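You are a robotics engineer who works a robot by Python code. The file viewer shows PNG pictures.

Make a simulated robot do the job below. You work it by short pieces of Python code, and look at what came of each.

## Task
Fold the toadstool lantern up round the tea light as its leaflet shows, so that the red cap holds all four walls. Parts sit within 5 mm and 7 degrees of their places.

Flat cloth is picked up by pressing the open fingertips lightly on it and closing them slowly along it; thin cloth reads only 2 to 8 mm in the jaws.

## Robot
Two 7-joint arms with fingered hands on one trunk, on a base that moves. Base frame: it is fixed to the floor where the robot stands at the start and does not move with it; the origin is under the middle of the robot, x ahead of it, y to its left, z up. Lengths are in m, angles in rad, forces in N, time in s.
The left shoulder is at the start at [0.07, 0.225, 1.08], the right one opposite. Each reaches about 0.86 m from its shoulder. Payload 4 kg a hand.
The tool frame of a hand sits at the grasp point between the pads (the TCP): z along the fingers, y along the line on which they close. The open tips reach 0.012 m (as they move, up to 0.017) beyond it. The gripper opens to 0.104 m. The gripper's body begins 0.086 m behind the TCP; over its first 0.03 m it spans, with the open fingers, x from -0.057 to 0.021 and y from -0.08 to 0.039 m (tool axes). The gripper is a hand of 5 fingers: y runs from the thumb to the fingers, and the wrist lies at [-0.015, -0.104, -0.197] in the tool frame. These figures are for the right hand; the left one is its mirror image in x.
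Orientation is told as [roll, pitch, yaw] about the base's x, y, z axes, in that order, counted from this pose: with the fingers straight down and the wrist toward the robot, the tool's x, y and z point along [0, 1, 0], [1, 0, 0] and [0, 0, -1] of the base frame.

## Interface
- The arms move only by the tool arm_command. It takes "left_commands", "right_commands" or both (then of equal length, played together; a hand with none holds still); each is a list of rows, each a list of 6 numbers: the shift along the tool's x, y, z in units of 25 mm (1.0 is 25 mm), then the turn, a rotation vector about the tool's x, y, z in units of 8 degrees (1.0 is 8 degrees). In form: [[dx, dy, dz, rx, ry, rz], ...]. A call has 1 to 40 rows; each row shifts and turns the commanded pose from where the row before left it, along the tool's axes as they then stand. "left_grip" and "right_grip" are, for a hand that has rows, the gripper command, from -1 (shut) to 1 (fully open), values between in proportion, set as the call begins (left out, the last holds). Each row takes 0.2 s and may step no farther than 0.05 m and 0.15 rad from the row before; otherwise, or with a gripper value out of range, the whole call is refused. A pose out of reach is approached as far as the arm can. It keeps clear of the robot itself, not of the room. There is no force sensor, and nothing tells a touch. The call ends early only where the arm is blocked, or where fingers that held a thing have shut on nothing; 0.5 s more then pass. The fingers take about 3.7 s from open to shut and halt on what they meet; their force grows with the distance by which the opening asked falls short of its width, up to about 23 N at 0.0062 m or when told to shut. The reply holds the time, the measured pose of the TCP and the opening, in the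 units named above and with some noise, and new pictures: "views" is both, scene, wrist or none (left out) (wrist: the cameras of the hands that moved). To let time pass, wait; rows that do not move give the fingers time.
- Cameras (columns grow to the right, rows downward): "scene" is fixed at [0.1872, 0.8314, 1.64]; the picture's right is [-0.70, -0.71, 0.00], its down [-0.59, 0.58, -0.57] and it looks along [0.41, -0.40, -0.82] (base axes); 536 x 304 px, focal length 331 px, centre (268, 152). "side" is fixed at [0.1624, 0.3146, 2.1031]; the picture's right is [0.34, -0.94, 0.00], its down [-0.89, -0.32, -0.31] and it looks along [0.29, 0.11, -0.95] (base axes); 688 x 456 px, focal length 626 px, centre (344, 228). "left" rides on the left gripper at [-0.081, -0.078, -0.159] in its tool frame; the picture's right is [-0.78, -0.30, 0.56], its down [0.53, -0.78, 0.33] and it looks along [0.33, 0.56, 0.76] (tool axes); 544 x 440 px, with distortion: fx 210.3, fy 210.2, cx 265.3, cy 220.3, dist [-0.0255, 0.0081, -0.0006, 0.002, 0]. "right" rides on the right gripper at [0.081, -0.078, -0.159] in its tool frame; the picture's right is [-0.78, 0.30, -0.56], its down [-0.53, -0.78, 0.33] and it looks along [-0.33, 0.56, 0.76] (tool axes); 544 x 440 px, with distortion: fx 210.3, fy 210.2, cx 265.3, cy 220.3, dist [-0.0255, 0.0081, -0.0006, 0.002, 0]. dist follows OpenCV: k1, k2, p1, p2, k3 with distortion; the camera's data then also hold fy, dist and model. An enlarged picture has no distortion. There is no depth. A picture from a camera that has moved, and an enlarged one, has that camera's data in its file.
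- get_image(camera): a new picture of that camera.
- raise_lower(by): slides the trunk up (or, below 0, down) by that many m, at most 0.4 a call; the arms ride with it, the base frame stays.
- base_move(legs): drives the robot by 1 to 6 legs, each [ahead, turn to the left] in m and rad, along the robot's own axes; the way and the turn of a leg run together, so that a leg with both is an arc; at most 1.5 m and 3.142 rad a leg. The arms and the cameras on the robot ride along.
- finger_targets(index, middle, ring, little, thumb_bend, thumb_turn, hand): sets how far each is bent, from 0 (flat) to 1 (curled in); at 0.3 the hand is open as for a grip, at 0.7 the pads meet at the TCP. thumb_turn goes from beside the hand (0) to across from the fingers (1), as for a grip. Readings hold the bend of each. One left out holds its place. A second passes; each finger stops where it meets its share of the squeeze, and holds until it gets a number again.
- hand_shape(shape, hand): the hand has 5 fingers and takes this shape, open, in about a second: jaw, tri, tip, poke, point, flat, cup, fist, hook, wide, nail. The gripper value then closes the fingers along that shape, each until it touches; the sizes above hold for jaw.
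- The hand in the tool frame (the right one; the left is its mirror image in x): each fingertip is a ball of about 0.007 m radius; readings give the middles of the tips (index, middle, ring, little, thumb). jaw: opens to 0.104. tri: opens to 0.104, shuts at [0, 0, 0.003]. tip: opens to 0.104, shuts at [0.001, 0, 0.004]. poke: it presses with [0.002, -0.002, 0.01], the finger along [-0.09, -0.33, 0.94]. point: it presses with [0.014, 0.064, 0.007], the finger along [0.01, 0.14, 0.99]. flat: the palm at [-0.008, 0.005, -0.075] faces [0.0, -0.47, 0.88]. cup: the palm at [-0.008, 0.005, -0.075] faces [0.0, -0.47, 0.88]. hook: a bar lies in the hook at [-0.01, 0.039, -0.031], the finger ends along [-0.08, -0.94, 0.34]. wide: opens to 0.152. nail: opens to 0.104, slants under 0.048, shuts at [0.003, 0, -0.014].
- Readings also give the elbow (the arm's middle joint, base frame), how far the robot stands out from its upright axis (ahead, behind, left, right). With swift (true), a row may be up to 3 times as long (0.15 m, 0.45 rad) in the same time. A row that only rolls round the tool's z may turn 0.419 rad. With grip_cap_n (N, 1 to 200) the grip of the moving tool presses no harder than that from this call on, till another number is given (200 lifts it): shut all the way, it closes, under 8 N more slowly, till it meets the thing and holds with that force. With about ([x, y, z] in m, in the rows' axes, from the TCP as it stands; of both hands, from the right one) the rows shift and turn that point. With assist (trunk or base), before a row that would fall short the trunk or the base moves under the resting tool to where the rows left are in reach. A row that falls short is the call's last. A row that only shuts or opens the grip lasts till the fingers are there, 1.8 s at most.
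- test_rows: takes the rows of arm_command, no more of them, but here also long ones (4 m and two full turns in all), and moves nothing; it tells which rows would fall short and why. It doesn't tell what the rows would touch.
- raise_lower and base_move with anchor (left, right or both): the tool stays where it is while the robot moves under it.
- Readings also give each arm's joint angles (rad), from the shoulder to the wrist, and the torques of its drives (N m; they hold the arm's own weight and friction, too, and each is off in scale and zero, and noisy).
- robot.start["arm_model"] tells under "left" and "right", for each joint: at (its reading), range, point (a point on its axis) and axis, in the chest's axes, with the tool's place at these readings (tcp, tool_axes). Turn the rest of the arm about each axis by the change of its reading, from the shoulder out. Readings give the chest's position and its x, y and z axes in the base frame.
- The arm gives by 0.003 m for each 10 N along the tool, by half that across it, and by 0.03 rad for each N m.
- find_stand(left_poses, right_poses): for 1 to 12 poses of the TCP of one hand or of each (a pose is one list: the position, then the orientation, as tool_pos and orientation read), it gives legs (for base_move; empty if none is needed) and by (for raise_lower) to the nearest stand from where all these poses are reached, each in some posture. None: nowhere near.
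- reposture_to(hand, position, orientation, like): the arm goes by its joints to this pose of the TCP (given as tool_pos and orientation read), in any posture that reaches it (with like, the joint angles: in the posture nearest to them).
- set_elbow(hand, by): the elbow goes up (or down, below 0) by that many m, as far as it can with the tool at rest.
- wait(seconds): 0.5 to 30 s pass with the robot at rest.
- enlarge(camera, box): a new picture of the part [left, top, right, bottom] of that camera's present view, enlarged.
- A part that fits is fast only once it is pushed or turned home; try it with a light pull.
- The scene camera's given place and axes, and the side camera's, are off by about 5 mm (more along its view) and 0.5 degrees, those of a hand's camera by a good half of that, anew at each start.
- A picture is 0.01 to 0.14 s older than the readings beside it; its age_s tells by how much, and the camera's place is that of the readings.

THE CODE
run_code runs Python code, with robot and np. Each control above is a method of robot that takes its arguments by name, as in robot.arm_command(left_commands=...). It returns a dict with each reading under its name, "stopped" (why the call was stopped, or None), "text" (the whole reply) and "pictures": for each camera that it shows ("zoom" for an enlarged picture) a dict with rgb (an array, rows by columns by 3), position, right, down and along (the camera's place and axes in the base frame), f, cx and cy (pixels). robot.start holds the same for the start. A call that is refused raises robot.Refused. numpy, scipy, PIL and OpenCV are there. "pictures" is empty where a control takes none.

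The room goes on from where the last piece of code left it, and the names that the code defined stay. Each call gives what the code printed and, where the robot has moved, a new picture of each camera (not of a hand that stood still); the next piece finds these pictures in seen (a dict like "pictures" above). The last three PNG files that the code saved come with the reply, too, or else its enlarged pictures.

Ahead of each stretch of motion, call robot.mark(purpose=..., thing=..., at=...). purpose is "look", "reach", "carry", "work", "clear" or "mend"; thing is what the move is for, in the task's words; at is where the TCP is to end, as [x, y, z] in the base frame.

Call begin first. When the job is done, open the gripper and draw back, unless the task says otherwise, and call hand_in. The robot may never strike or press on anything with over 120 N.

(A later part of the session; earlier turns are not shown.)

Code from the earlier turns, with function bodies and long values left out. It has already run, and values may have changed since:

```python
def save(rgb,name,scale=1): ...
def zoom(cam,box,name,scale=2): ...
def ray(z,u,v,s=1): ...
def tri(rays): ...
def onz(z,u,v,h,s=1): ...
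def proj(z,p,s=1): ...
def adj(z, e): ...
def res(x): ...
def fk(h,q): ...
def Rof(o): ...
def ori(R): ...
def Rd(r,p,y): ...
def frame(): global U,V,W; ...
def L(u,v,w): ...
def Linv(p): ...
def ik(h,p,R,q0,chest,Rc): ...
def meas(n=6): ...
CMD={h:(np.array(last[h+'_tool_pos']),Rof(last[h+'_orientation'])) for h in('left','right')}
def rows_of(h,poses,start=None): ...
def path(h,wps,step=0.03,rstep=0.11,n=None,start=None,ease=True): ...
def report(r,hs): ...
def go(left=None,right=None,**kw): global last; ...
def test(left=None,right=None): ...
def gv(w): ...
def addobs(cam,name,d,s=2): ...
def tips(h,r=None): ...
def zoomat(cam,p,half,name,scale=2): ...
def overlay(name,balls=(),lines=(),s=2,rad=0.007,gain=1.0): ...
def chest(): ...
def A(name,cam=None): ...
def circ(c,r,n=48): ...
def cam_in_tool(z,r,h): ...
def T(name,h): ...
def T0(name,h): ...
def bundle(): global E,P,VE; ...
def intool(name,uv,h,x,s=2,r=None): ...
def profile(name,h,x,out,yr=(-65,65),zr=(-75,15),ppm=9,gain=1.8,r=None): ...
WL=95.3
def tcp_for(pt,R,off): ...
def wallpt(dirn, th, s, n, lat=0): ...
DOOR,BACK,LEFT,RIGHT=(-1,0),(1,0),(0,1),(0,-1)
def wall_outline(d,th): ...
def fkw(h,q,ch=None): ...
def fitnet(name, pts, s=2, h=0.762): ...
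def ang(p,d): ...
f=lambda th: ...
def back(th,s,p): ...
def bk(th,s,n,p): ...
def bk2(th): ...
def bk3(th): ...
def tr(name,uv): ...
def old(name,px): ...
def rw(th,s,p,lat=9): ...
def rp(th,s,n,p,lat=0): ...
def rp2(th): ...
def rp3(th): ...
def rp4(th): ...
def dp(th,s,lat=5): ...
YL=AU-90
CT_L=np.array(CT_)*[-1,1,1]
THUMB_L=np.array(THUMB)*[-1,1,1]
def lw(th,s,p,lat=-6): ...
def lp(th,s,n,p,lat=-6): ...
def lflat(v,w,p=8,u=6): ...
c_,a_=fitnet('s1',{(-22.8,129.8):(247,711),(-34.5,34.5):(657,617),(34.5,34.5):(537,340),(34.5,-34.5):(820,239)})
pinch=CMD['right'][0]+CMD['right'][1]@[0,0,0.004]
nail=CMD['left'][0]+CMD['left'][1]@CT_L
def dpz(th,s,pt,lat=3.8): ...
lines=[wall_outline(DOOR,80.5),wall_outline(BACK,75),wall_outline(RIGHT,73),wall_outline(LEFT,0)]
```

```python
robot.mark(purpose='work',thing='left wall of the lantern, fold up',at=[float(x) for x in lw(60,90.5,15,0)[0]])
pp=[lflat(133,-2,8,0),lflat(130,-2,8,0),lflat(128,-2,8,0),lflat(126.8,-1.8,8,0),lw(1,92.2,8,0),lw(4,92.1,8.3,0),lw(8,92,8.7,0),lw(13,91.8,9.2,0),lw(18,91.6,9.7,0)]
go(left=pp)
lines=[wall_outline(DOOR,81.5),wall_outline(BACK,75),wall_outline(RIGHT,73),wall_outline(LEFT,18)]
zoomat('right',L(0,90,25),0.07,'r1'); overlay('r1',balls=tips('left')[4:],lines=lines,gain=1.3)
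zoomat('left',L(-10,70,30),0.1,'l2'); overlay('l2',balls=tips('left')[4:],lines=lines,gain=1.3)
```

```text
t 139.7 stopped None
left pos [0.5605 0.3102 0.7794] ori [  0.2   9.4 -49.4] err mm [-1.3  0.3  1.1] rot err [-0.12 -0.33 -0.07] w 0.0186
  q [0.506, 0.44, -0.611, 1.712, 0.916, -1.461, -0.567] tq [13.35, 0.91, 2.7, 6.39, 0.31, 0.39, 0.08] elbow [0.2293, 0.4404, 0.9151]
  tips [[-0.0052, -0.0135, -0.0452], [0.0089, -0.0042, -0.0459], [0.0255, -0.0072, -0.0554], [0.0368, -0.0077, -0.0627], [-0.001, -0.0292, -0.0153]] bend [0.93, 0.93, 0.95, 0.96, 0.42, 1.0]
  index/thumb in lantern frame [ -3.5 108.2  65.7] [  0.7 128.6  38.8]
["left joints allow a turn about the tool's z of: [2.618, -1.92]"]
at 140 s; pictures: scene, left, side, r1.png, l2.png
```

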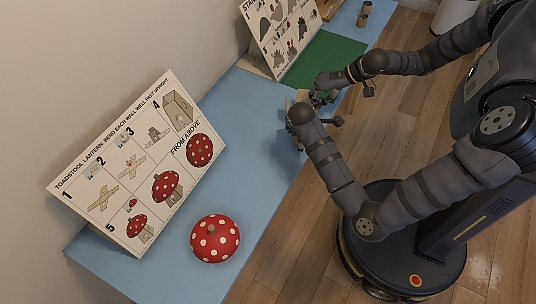

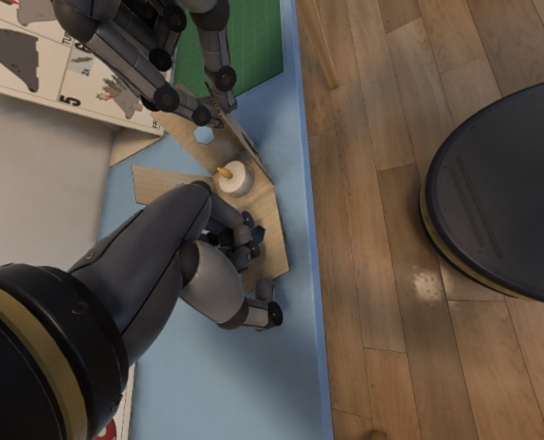

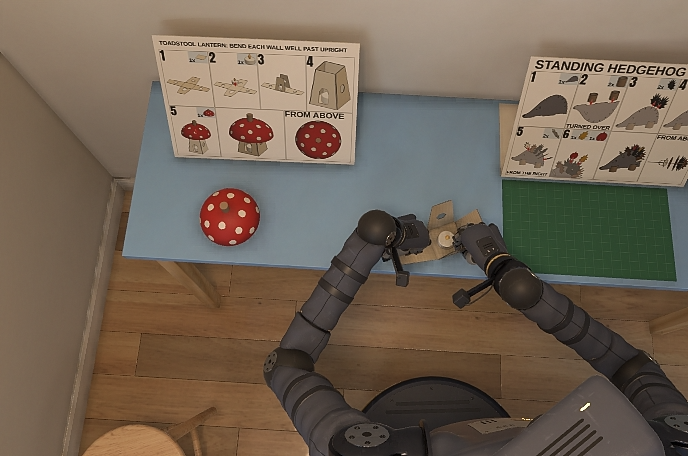

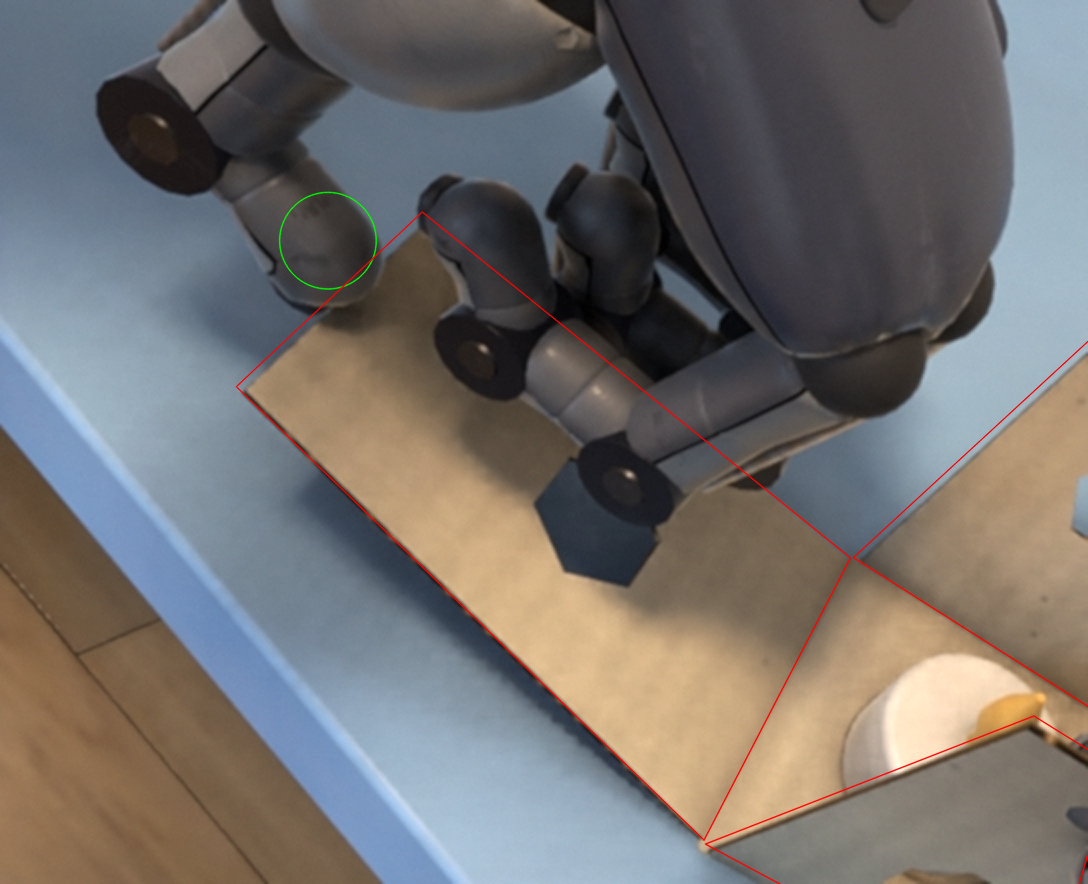

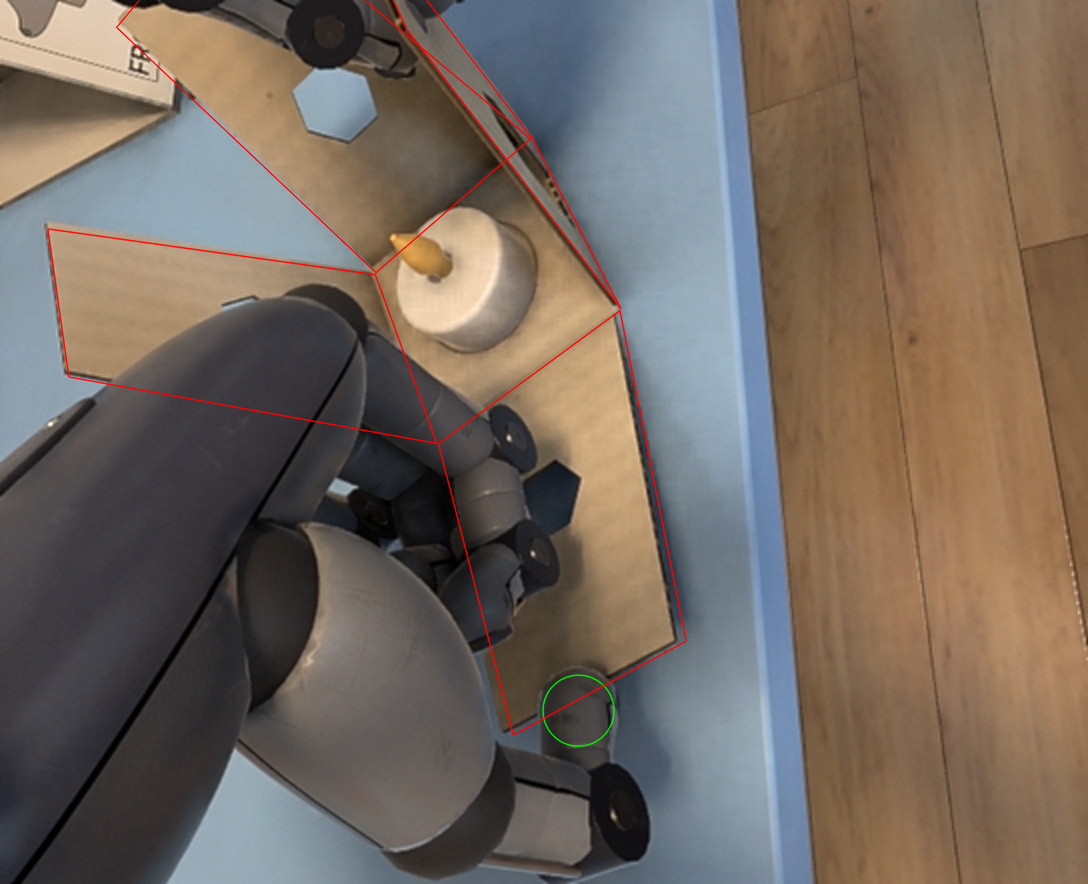

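```python
def lw(th,s,p,lat=0,dy=0): return tcp_for(wallpt(LEFT,th,s,0,lat),Rd(0,p,YL+dy),CT_L)
def lp(th,s,n,p,lat=-10,dy=8,ro=0): return tcp_for(wallpt(LEFT,th,s,n,lat),Rd(ro,p,YL+dy),THUMB_L)
pp=[lw(24,91.4,9.5,-.5,1),lw(31,91.1,9,-1,2.5),lw(38,90.8,8,-1,4),lw(45,90.5,7,-1,5.5),lw(51,90.2,6,-1,7),lw(55,90,5,-1,8),lw(56,90,5,-1,8),lw(53,90.5,5,-1,8),lw(47,91.2,4,-1,8),lw(40,92,3,-1,8),lw(34,93.5,2,-1,8),lw(29,97,0,-2,8),lw(26,101,-2,-3,8)]
t_=test(left=pp)
if 'every row is in reach' in t_['text']:
    go(left=pp)
    lines=[wall_outline(DOOR,81.5),wall_outline(BACK,75),wall_outline(RIGHT,73),wall_outline(LEFT,25)]
    zoomat('right',L(0,90,25),0.07,'r1'); overlay('r1',balls=tips('left')[4:],lines=lines,gain=1.3)
    zoomat('left',L(-10,70,30),0.1,'l2'); overlay('l2',balls=tips('left')[4:],lines=lines,gain=1.3)
```

```text
13 rows: every row is in reach
left fingertips at the last pose, as now bent (base frame): [[0.55, 0.322, 0.843], [0.566, 0.326, 0.846], [0.574, 0.34, 0.854], [0.581, 0.349, 0.861], [0.542, 0.334, 0.813]]
t 142.7 stopped None
left pos [0.5646 0.3147 0.7989] ori [  0.1  -2.1 -41.7] err mm [-0.3 -0.9  0.3] rot err [ 0.01 -0.17 -0.25] w 0.0182
  q [0.391, 0.487, -0.475, 1.806, 0.974, -1.311, -0.524] tq [11.68, 3.14, 2.98, 7.24, 0.26, 0.38, 0.07] elbow [0.1982, 0.4469, 0.9064]
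  tips [[-0.0052, -0.0135, -0.0452], [0.0089, -0.0042, -0.0459], [0.0255, -0.0072, -0.0554], [0.0368, -0.0077, -0.0627], [-0.001, -0.0275, -0.0153]] bend [0.93, 0.93, 0.95, 0.96, 0.43, 1.0]
  index/thumb in lantern frame [  0.6 117.4  83.1] [  2.9 130.7  52.7]
["left joints allow a turn about the tool's z of: [2.967, -1.92]"]
at 143 s; pictures: scene, left, side, r1.png, l2.png
```

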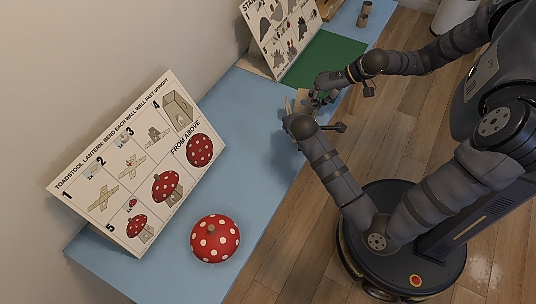

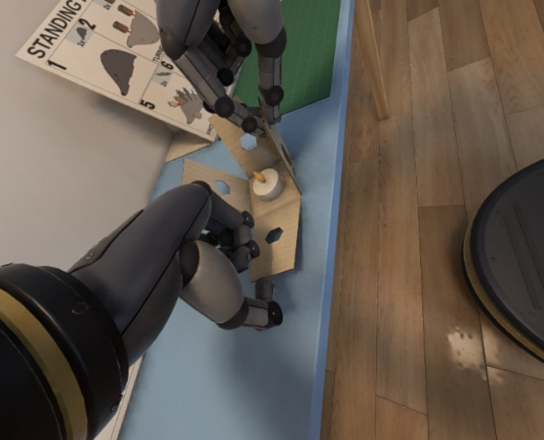

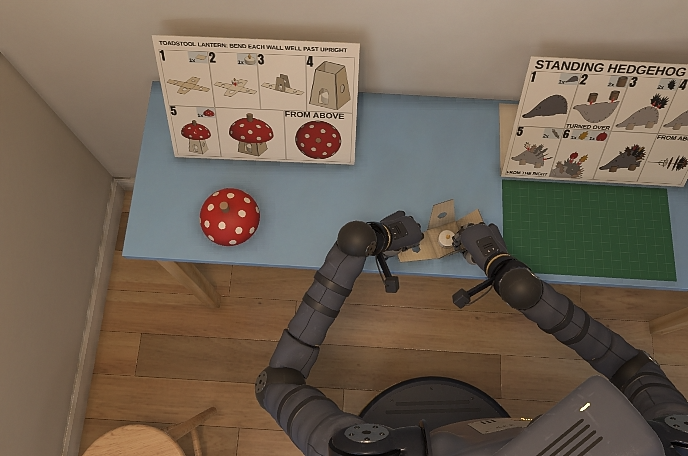

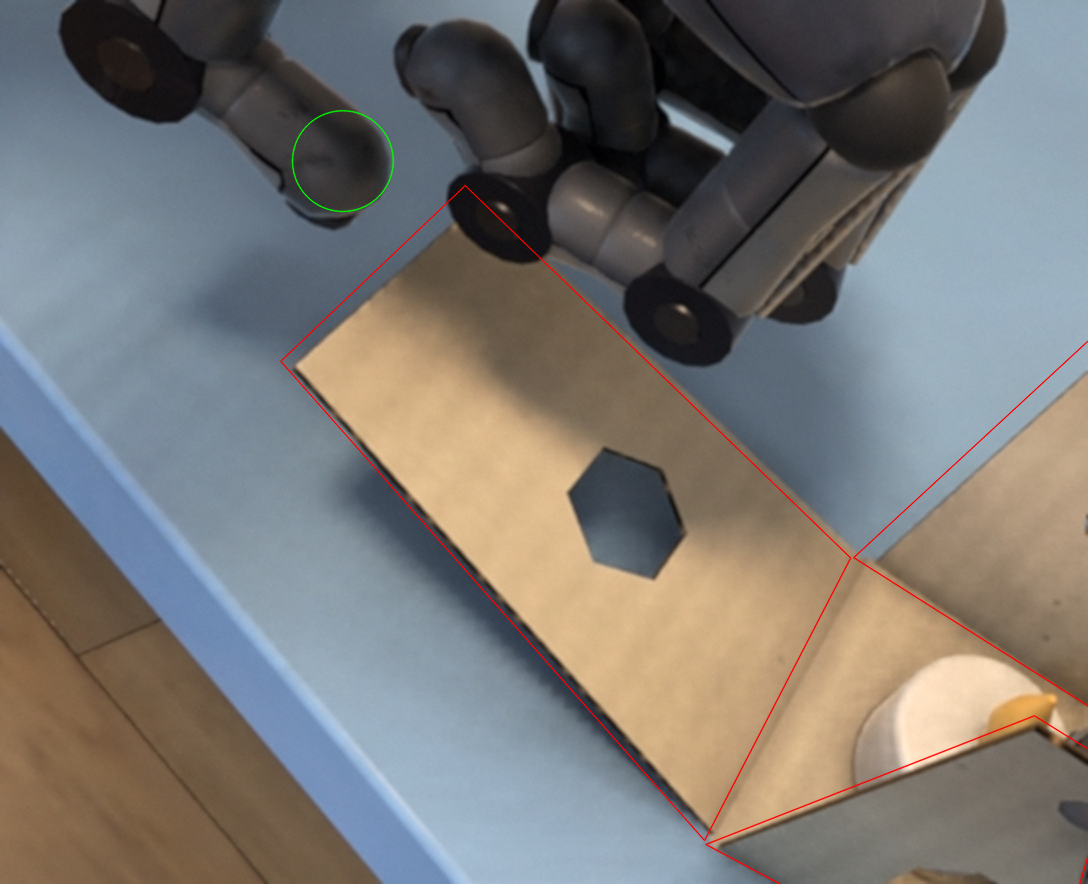

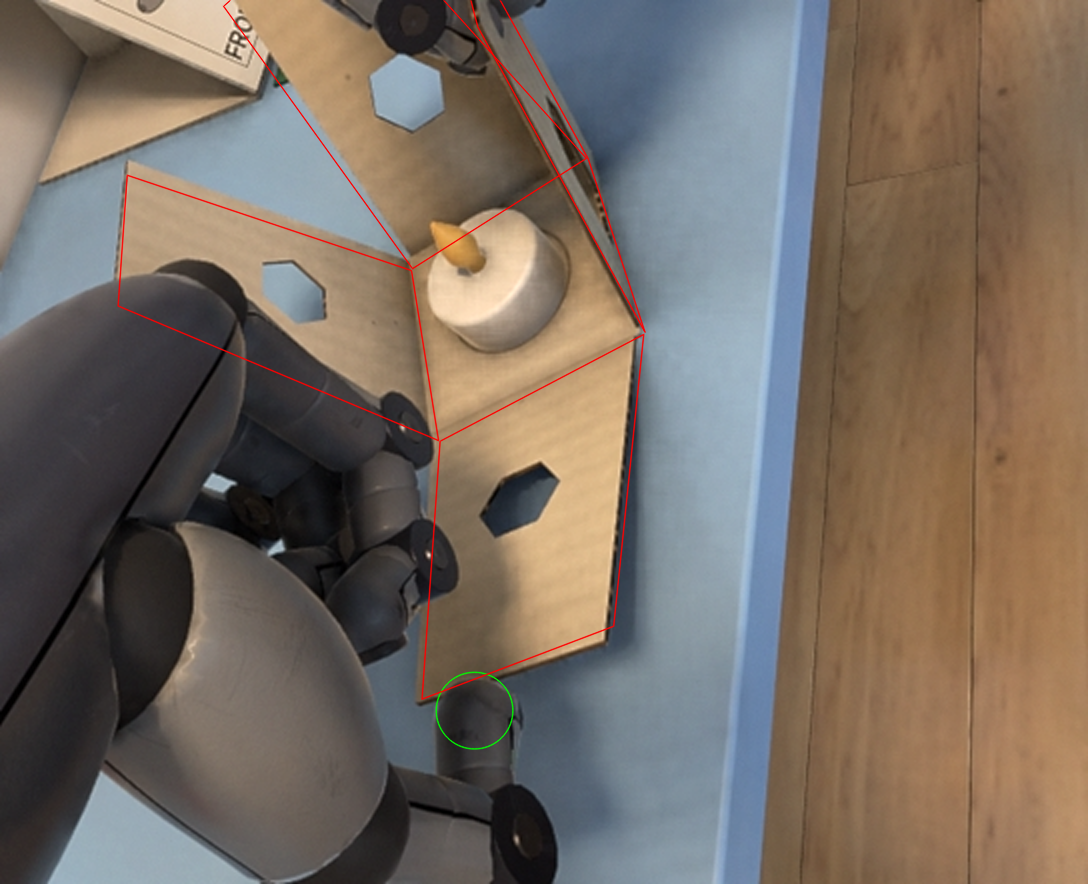

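```python
pl,Rl=CMD['left']
def t2(a,b): return tri([ray(A('r1'),*a,2),ray(A('l2'),*b,2)])
for nm,a,b in (('DIP',(503,216),(432,555)),('PIP',(677,322),(408,428)),('MCP',(880,100),(200,305)),('tipcorner',(296,368),(607,642)),('hinge',(712,838),(638,333))):
    p_,e=t2(a,b); print(nm,Linv(p_).round(1),'tool',(Rl.T@(p_-pl)*1000).round(1),e,ang(p_,LEFT)[:2])
zoomat('side',L(0,25,30),0.10,'s1'); zoomat('scene',L(0,30,80),0.10,'c1'); zoomat('left',L(-25,0,125),0.07,'l1')
```

```text
DIP [ -4.8 107.6  70. ] tool [-12.8  -4.8 -32.1] [0.3, 0.3] (43.5, 100.7)
PIP [-6.  82.3 73.1] tool [-17.7  20.1 -34.4] [0.5, 0.5] (56.6, 86.8)
MCP [ -1.   76.7 119.1] tool [-13.6  28.  -80.1] [0.2, 0.2] (70.4, 125.6)
tipcorner [-17.5 120.7  33.6] tool [-23.4 -20.9   3.7] [0.1, 0.1] (20.9, 92.3)
hinge [-32.8  33.4   0.6] tool [-51.4  62.   39.7] [0.1, 0.1] (-171.9, 1.1)
at 143 s; pictures: s1.png, c1.png, l1.png
```

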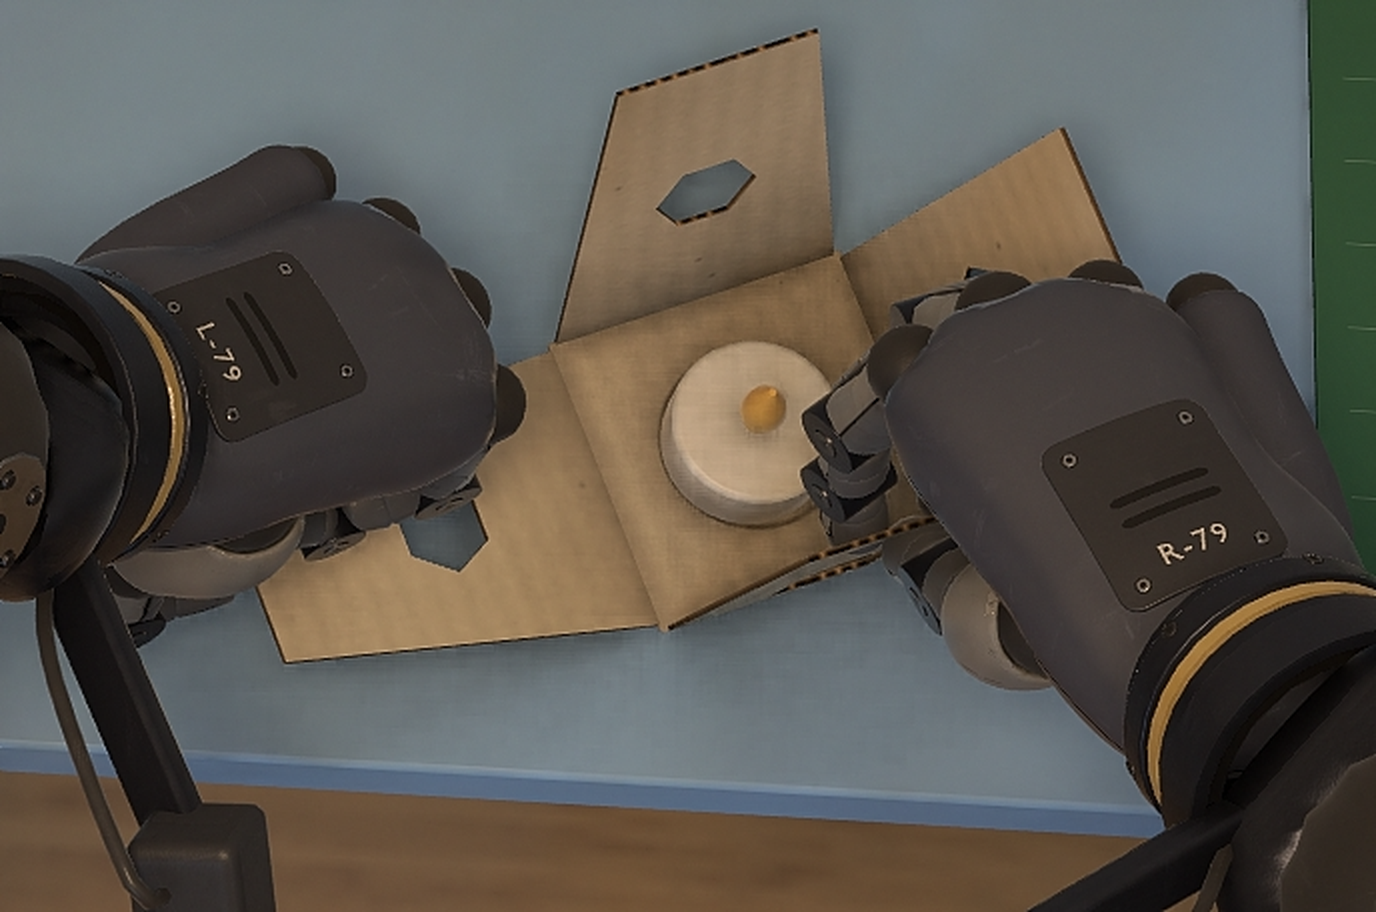

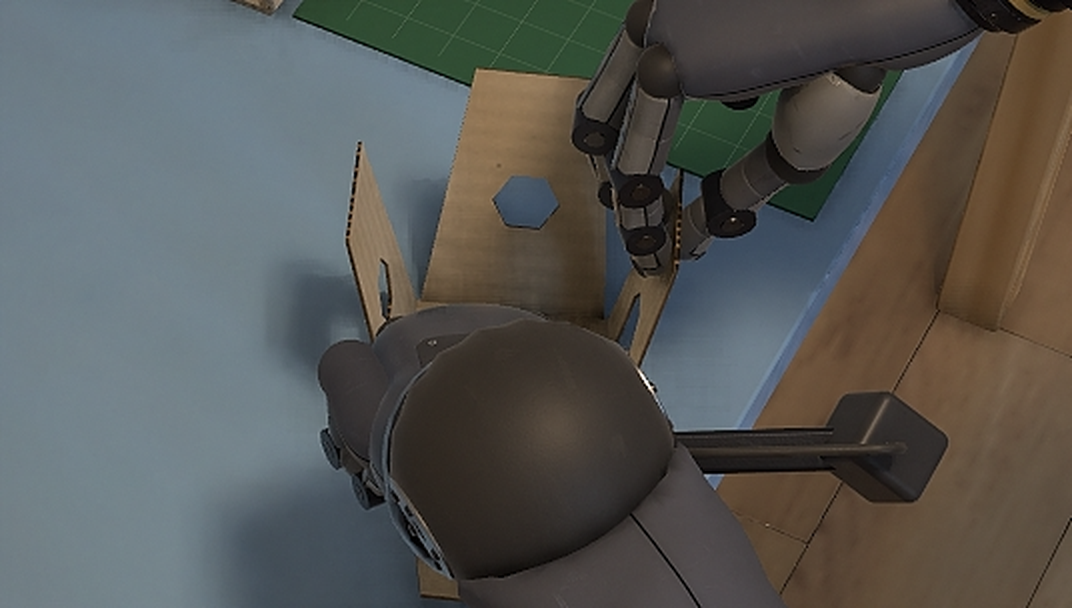

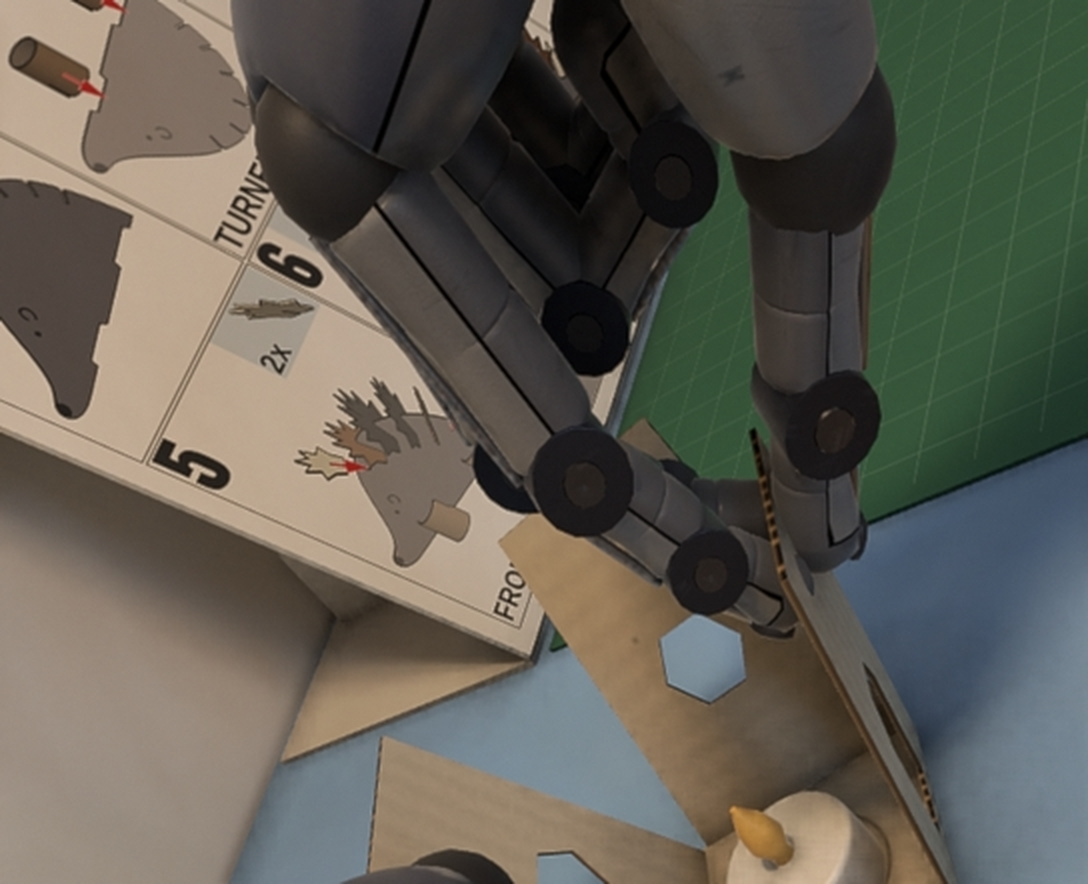

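```python
c_,a_=fitnet('s1',{(-34.5,34.5):(663,627),(34.5,34.5):(552,347),(34.5,-34.5):(837,254)})
tipc=L(-17.5,120.7,33.6)
CEN=np.r_[c_,0.7605]; AU=float(a_); frame(); print('tip corner',ang(tipc,LEFT))
RK={}
for nm,obs_ in dict(iPIP={'s1':(826,438),'c1':(641,192),'l1':(584,482)},iDIP={'s1':(822,497),'c1':(645,240),'l1':(710,573)},iMCP={'s1':(903,360),'c1':(660,70),'l1':(330,165)},mPIP={'c1':(594,137),'l1':(520,465)},mMCP={'s1':(995,305),'c1':(647,20)}).items():
    p_,e=tri([ray(A(k),*v,2) for k,v in obs_.items()]); RK[nm]=p_; print(nm,Linv(p_).round(1),'tool',(CMD['right'][1].T@(p_-CMD['right'][0])*1000).round(1),e)
for nm,obs_,d in (('backR',{'s1':(817,30),'c1':(360,142),'l1':(383,738)},BACK),('backL',{'s1':(617,94),'c1':(348,243)},BACK),('rightB',{'s1':(1063,128),'c1':(477,68),'l1':(499,541)},RIGHT)):
    p_,e=tri([ray(A(k),*v,2) for k,v in obs_.items()]); print(nm,ang(p_,d),e)
```

```text
centre [0.6281 0.2302] angle 38.30188549802074 res [[0.0, 0.1], [-0.1, -0.0], [0.1, -0.0]]
tip corner (20.5, 93.8, array([-23.5, 122.4,  33.6]))
iPIP [-34.4  17.7 124.2] tool [ 20.   23.6 -37.4] [1.0, 0.6, 1.3]
iDIP [-39.3  15.9  99.1] tool [ 18.4  14.3 -13.5] [0.5, 1.0, 1.1]
iMCP [-34.7   9.2 169.3] tool [ 11.6  30.7 -81.9] [1.2, 0.5, 1.7]
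mPIP [-18.8  -7.6 121.8] tool [ -5.8  37.5 -32.5] [1.2, 1.2]
mMCP [-29.1 -11.2 170.5] tool [ -9.1  35.6 -82.3] [0.0, 0.0]
backR (75.1, 94.7, array([ 58.9, -23.4,  92.2])) [0.6, 0.3, 0.9]
backL (75.0, 94.6, array([59.1, 22.9, 92.1])) [0.3, 0.3]
rightB (71.3, 95.2, array([ 21.9, -65. ,  91. ])) [0.5, 0.4, 0.9]
at 143 s; pictures: none, as the robot has not moved
```

```python
def chain(pts,k=5):
    out=[]
    for a,b in zip(pts[:-1],pts[1:]): out+=[np.array(a)+(np.array(b)-np.array(a))*t for t in np.linspace(0,1,k)]
    return out
LS=np.array(chain([(-5,-13.5,-45,7),(-6,-4.8,-32,8.5),(-10,20,-34.4,9.5),(-12,29,-81,11),(-10,-20,-110,14)])+chain([(9,-4,-46,7),(9,0,-29,8.5),(9,27,-30,9.5),(9,35,-82,11)])+chain([(25.5,-7,-55,7),(26,-2,-37,8.5),(27,22,-37,9.5),(28,31,-82,11)])+chain([(37,-8,-63,7),(38,-3,-45,8),(42,16,-47,9),(47,22,-82,11),(44,-20,-110,14)])+chain([(-1,-28,-15,7),(-1,-47,-21,10),(-4,-50,-55,13),(-6,-40,-95,17)]))
RS=np.array(chain([(8.8,6,3,7),(11,14.3,-13.5,8.5),(12,23.6,-37.4,9.5),(12,30.7,-82,11),(10,-20,-110,14)])+chain([(-7,6,3,7),(-9,20,-9,8.5),(-11,37.5,-32.5,9.5),(-9,35.6,-82,11)])+chain([(-27,20,-37,9.5),(-28,31,-82,11),(-47,22,-82,11)]))
def sph(S,pose): return np.array([Linv(pose[0]+pose[1]@s[:3]/1000) for s in S]),S[:,3]
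def wallpts(d,th): return np.array([Linv(wallpt(d,th,s,0,f*(34-(34-22.8)*s/WL))) for s in np.linspace(20,WL,16) for f in np.linspace(-1,1,13)])
def dmin(Pa,ra,Pb,rb=0): return float((np.linalg.norm(Pa[:,None]-Pb[None],axis=2)-np.reshape(ra,(-1,1))-np.reshape(rb,(1,-1))).min())
PR,rR=sph(RS,CMD['right']); Bk=wallpts(BACK,75); Rt=wallpts(RIGHT,71.5); Dr=wallpts(DOOR,81)
sched=[(21,92,-15),(40,90,-19),(60,88,-24),(80,87,-29),(95,86,-33),(110,85,-37),(120,84,-40),(130,84,-42),(134,84,-43)]
for lat,dy,ro in ((-10,0,0),(-12,0,0),(-12,4,0),(-14,4,0),(-14,0,0),(-10,8,0),(-14,4,5),(-14,4,-5)):
    o=[]
    for th,s,pt in sched:
        Pl,rl=sph(LS,lp(th,s,8.7,pt,lat,dy,ro)); o.append((dmin(Pl,rl,PR,rR),dmin(Pl,rl,Bk),dmin(Pl,rl,Rt),dmin(Pl[:-15],rl[:-15],wallpts(LEFT,th)),dmin(PR,rR,wallpts(LEFT,th)),(Pl[:,2]-rl).min()))
    print(lat,dy,ro,'hand,back,right,own wall,wall-righthand,table',np.array(o).min(0).round(1))
```

```text
-10 0 0 hand,back,right,own wall,wall-righthand,table [ 2.7  9.  20.8  8.9  6.9 16.7]
-12 0 0 hand,back,right,own wall,wall-righthand,table [ 4.6  7.9 20.8  8.8  6.9 16.7]
-12 4 0 hand,back,right,own wall,wall-righthand,table [ 4.4  8.  21.5  8.9  6.9 16.7]
-14 4 0 hand,back,right,own wall,wall-righthand,table [ 6.2  7.1 21.7  9.   6.9 16.7]
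-14 0 0 hand,back,right,own wall,wall-righthand,table [ 6.6  7.  20.9  8.9  6.9 16.7]
-10 8 0 hand,back,right,own wall,wall-righthand,table [ 1.3  9.5 22.1  9.   6.9 16.7]
-14 4 5 hand,back,right,own wall,wall-righthand,table [-0.2 10.7 22.2  8.7  6.9 16.7]
-14 4 -5 hand,back,right,own wall,wall-righthand,table [10.2  3.7 21.1  9.1  6.9 16.6]
at 143 s; pictures: none, as the robot has not moved
```

```python
pinch=CMD['right'][0]+CMD['right'][1]@[0,0,0.004]; th0,s0,uvw=ang(pinch,DOOR); print(th0,s0,uvw); LATR=-uvw[1]
YL=AU-90
def lq(th,s,n,p): return lp(th,s,n,p,-12,3,0)
pr=path('right',[dpz(th0-2.8,s0+0.4,-13,LATR)],n=5)
pp=path('left',[lp(25,109,0,-6,-7,8),lq(20.5,107,10,-11),lq(20.5,99,12,-14),lq(22,92,9.5,-15)],n=6)
pp+=path('left',[lq(40,90,8.7,-19),lq(60,88,8.7,-24),lq(80,87,8.7,-29),lq(98,86,8.7,-34)],n=12,start=pp[-1])
t_=test(left=pp,right=pr)
if 'every row is in reach' in t_['text'] and 'short' not in t_['text']:
    robot.mark(purpose='work',thing='left wall of the lantern, bend well past upright',at=[float(x) for x in lq(128,84,8.7,-42)[0]])
    go(left=pp,right=pr)
    lines=[wall_outline(DOOR,78),wall_outline(BACK,75),wall_outline(RIGHT,71.5),wall_outline(LEFT,98)]
    zoomat('right',L(0,15,65),0.09,'r1'); overlay('r1',balls=tips('left')[4:],lines=lines,gain=1.3)
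    zoomat('left',L(0,0,80),0.1,'l2'); overlay('l2',balls=tips('left')[4:],lines=lines,gain=1.3)
    zoomat('scene',L(0,0,90),0.10,'c1'); overlay('c1',lines=lines,gain=1.3)
```

```text
79.1 80.0 [-49.6  -3.   79.4]
18 rows: every row is in reach
left fingertips at the last pose, as now bent (base frame): [[0.612, 0.264, 0.881], [0.627, 0.267, 0.889], [0.634, 0.283, 0.893], [0.639, 0.294, 0.899], [0.618, 0.262, 0.849]]
right fingertips at the last pose, as now bent (base frame): [[0.585, 0.206, 0.842], [0.598, 0.189, 0.842], [0.589, 0.163, 0.907], [0.595, 0.152, 0.911], [0.584, 0.191, 0.84]]
t 147.2 stopped None
left pos [0.6394 0.2377 0.8536] ori [  0.3 -34.2 -49.2] err mm [-0.4 -1.5  2.6] rot err [ 0.   -0.31 -0.3 ] w 0.0183
  q [0.365, 0.288, -0.353, 1.634, 1.367, -1.049, -0.981] tq [12.86, 1.3, 2.17, 8.2, 0.69, 0.44, 0.02] elbow [0.2214, 0.3916, 0.8817]
  tips [[-0.0052, -0.0135, -0.0452], [0.0089, -0.0042, -0.0459], [0.0255, -0.0072, -0.0554], [0.0368, -0.0077, -0.0627], [-0.001, -0.0275, -0.0153]] bend [0.93, 0.93, 0.95, 0.96, 0.43, 1.0]
  index/thumb in lantern frame [  6.5  35.1 122.9] [11.1 30.1 90.3]
right pos [0.5873 0.1942 0.8441] ori [ -0.1 -12.7  40.6] err mm [0.1 0.1 0.8] rot err [-0.27  0.14 -0.  ] w 0.0001
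  q [0.386, 0.314, -0.873, 2.112, 0.0, -1.391, 0.661] tq [10.37, -3.32, 3.49, 4.16, -0.55, 0.82, 0.03] elbow [0.4488, -0.1909, 0.8846]
  tips [[0.0117, 0.0039, 0.0031], [-0.0108, 0.0045, 0.0031], [-0.0255, -0.0041, -0.0659], [-0.037, -0.0065, -0.0701], [-0.0011, -0.0067, 0.0025]] bend [0.71, 0.71, 1.0, 1.0, 0.7, 1.0]
  index/thumb in lantern frame [-50.3   8.9  81.4] [-60.3  -4.3  79.7]
["left joints allow a turn about the tool's z of: [2.618, -1.222]", "right joints allow a turn about the tool's z of: [1.047, -4.363]"]
at 147 s; pictures: scene, right, left, side, r1.png, l2.png, c1.png
```

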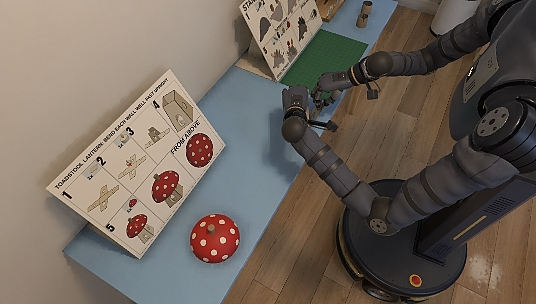

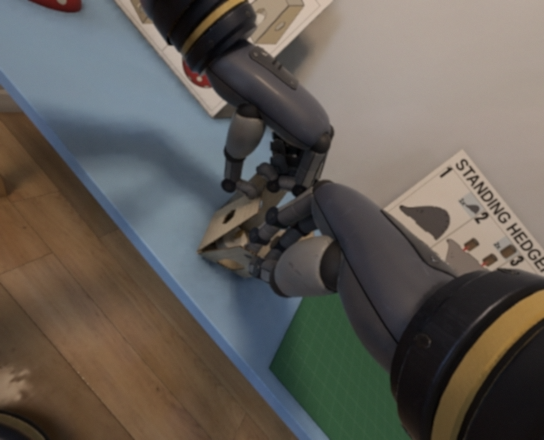

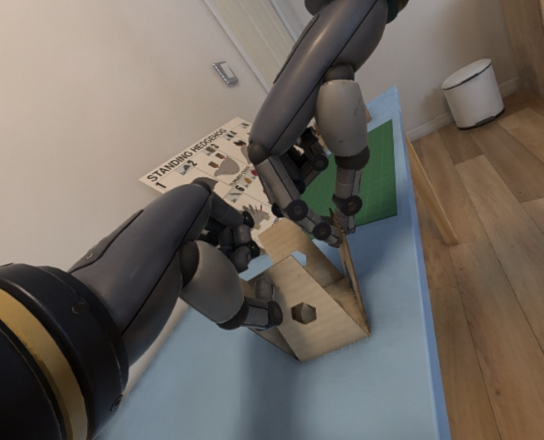

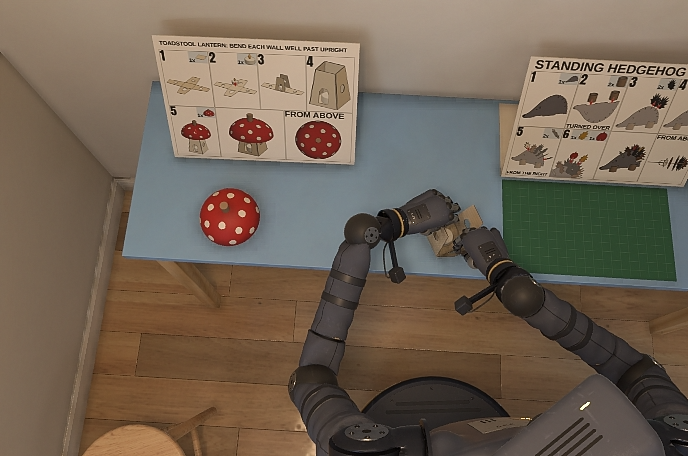

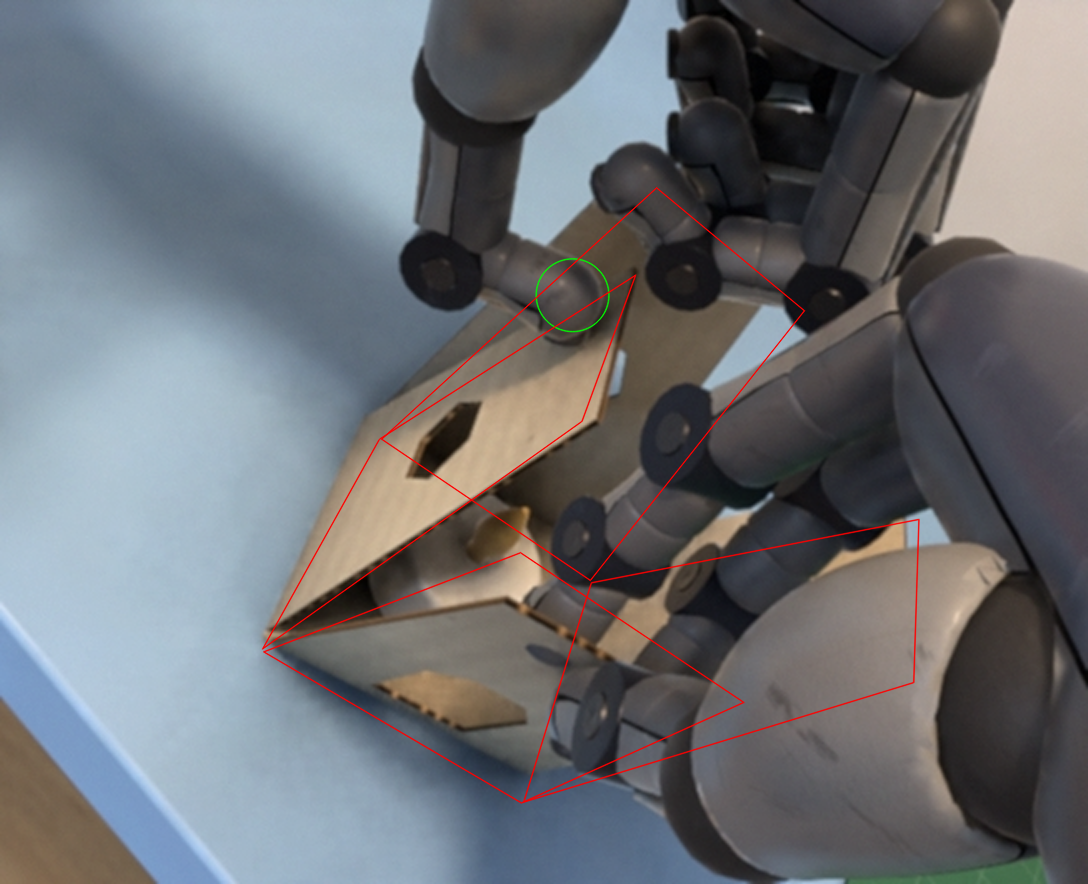

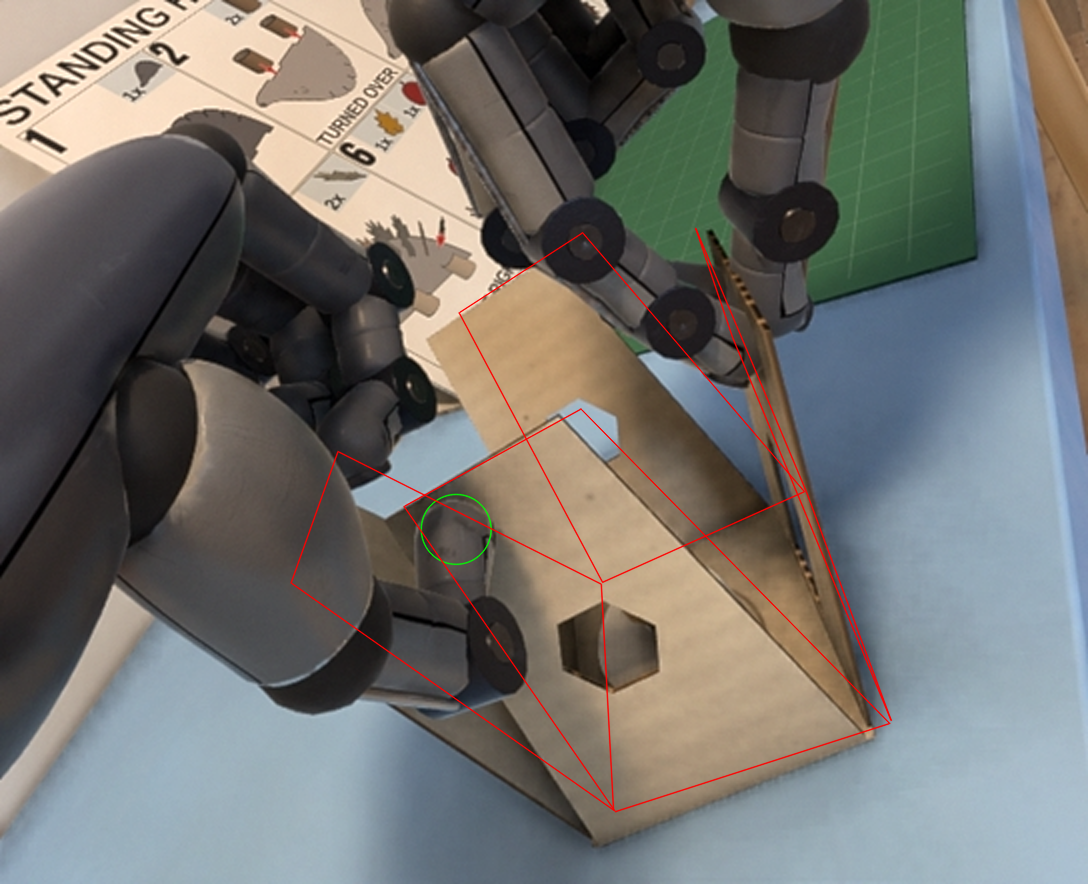

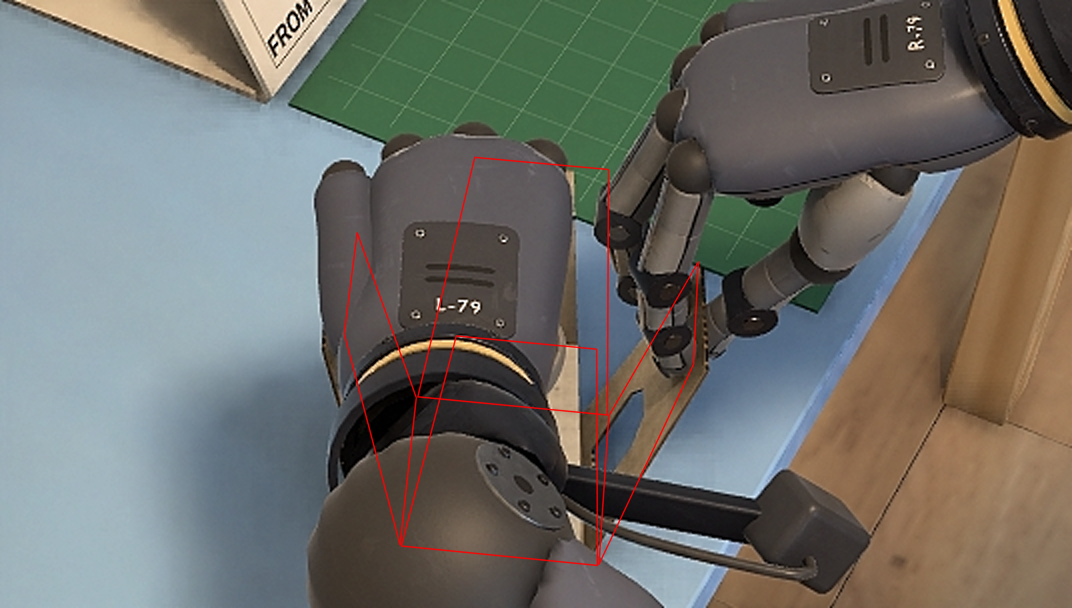

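```python
F={}
for nm,a,b in (('hD',(265,637),(872,738)),('hB',(366,414),(597,845)),('tD',(598,422),(559,416)),('tB',(637,268),(388,519)),('doorL',(512,599),(768,326)),('rightB',(904,520),(427,340))):
    p_,e=t2(a,b); F[nm]=p_; print(nm,Linv(p_).round(1),e)
print('door right hinge on table',Linv(onz(A('r1'),530,777,0.761,2)).round(1))
zoomat('side',L(0,0,40),0.08,'s1'); overlay('s1',lines=lines,gain=1.3)
zoomat('right',L(0,10,30),0.05,'r2'); overlay('r2',gain=1.7)
```

```text
hD [-28.9  34.4  -2.6] [0.3, 0.3]
hB [40.1 40.1 -0.5] [0.2, 0.2]
tD [-16.7  17.   92.7] [0.7, 0.7]
tB [28.6 20.5 93.3] [0.4, 0.4]
doorL [-60.1  20.2  90.7] [0.0, 0.0]
rightB [ 39.8 -73.4  81.9] [4.3, 4.3]
door right hinge on table [-27.4 -34.4   0.5]
at 147 s; pictures: s1.png, r2.png
```

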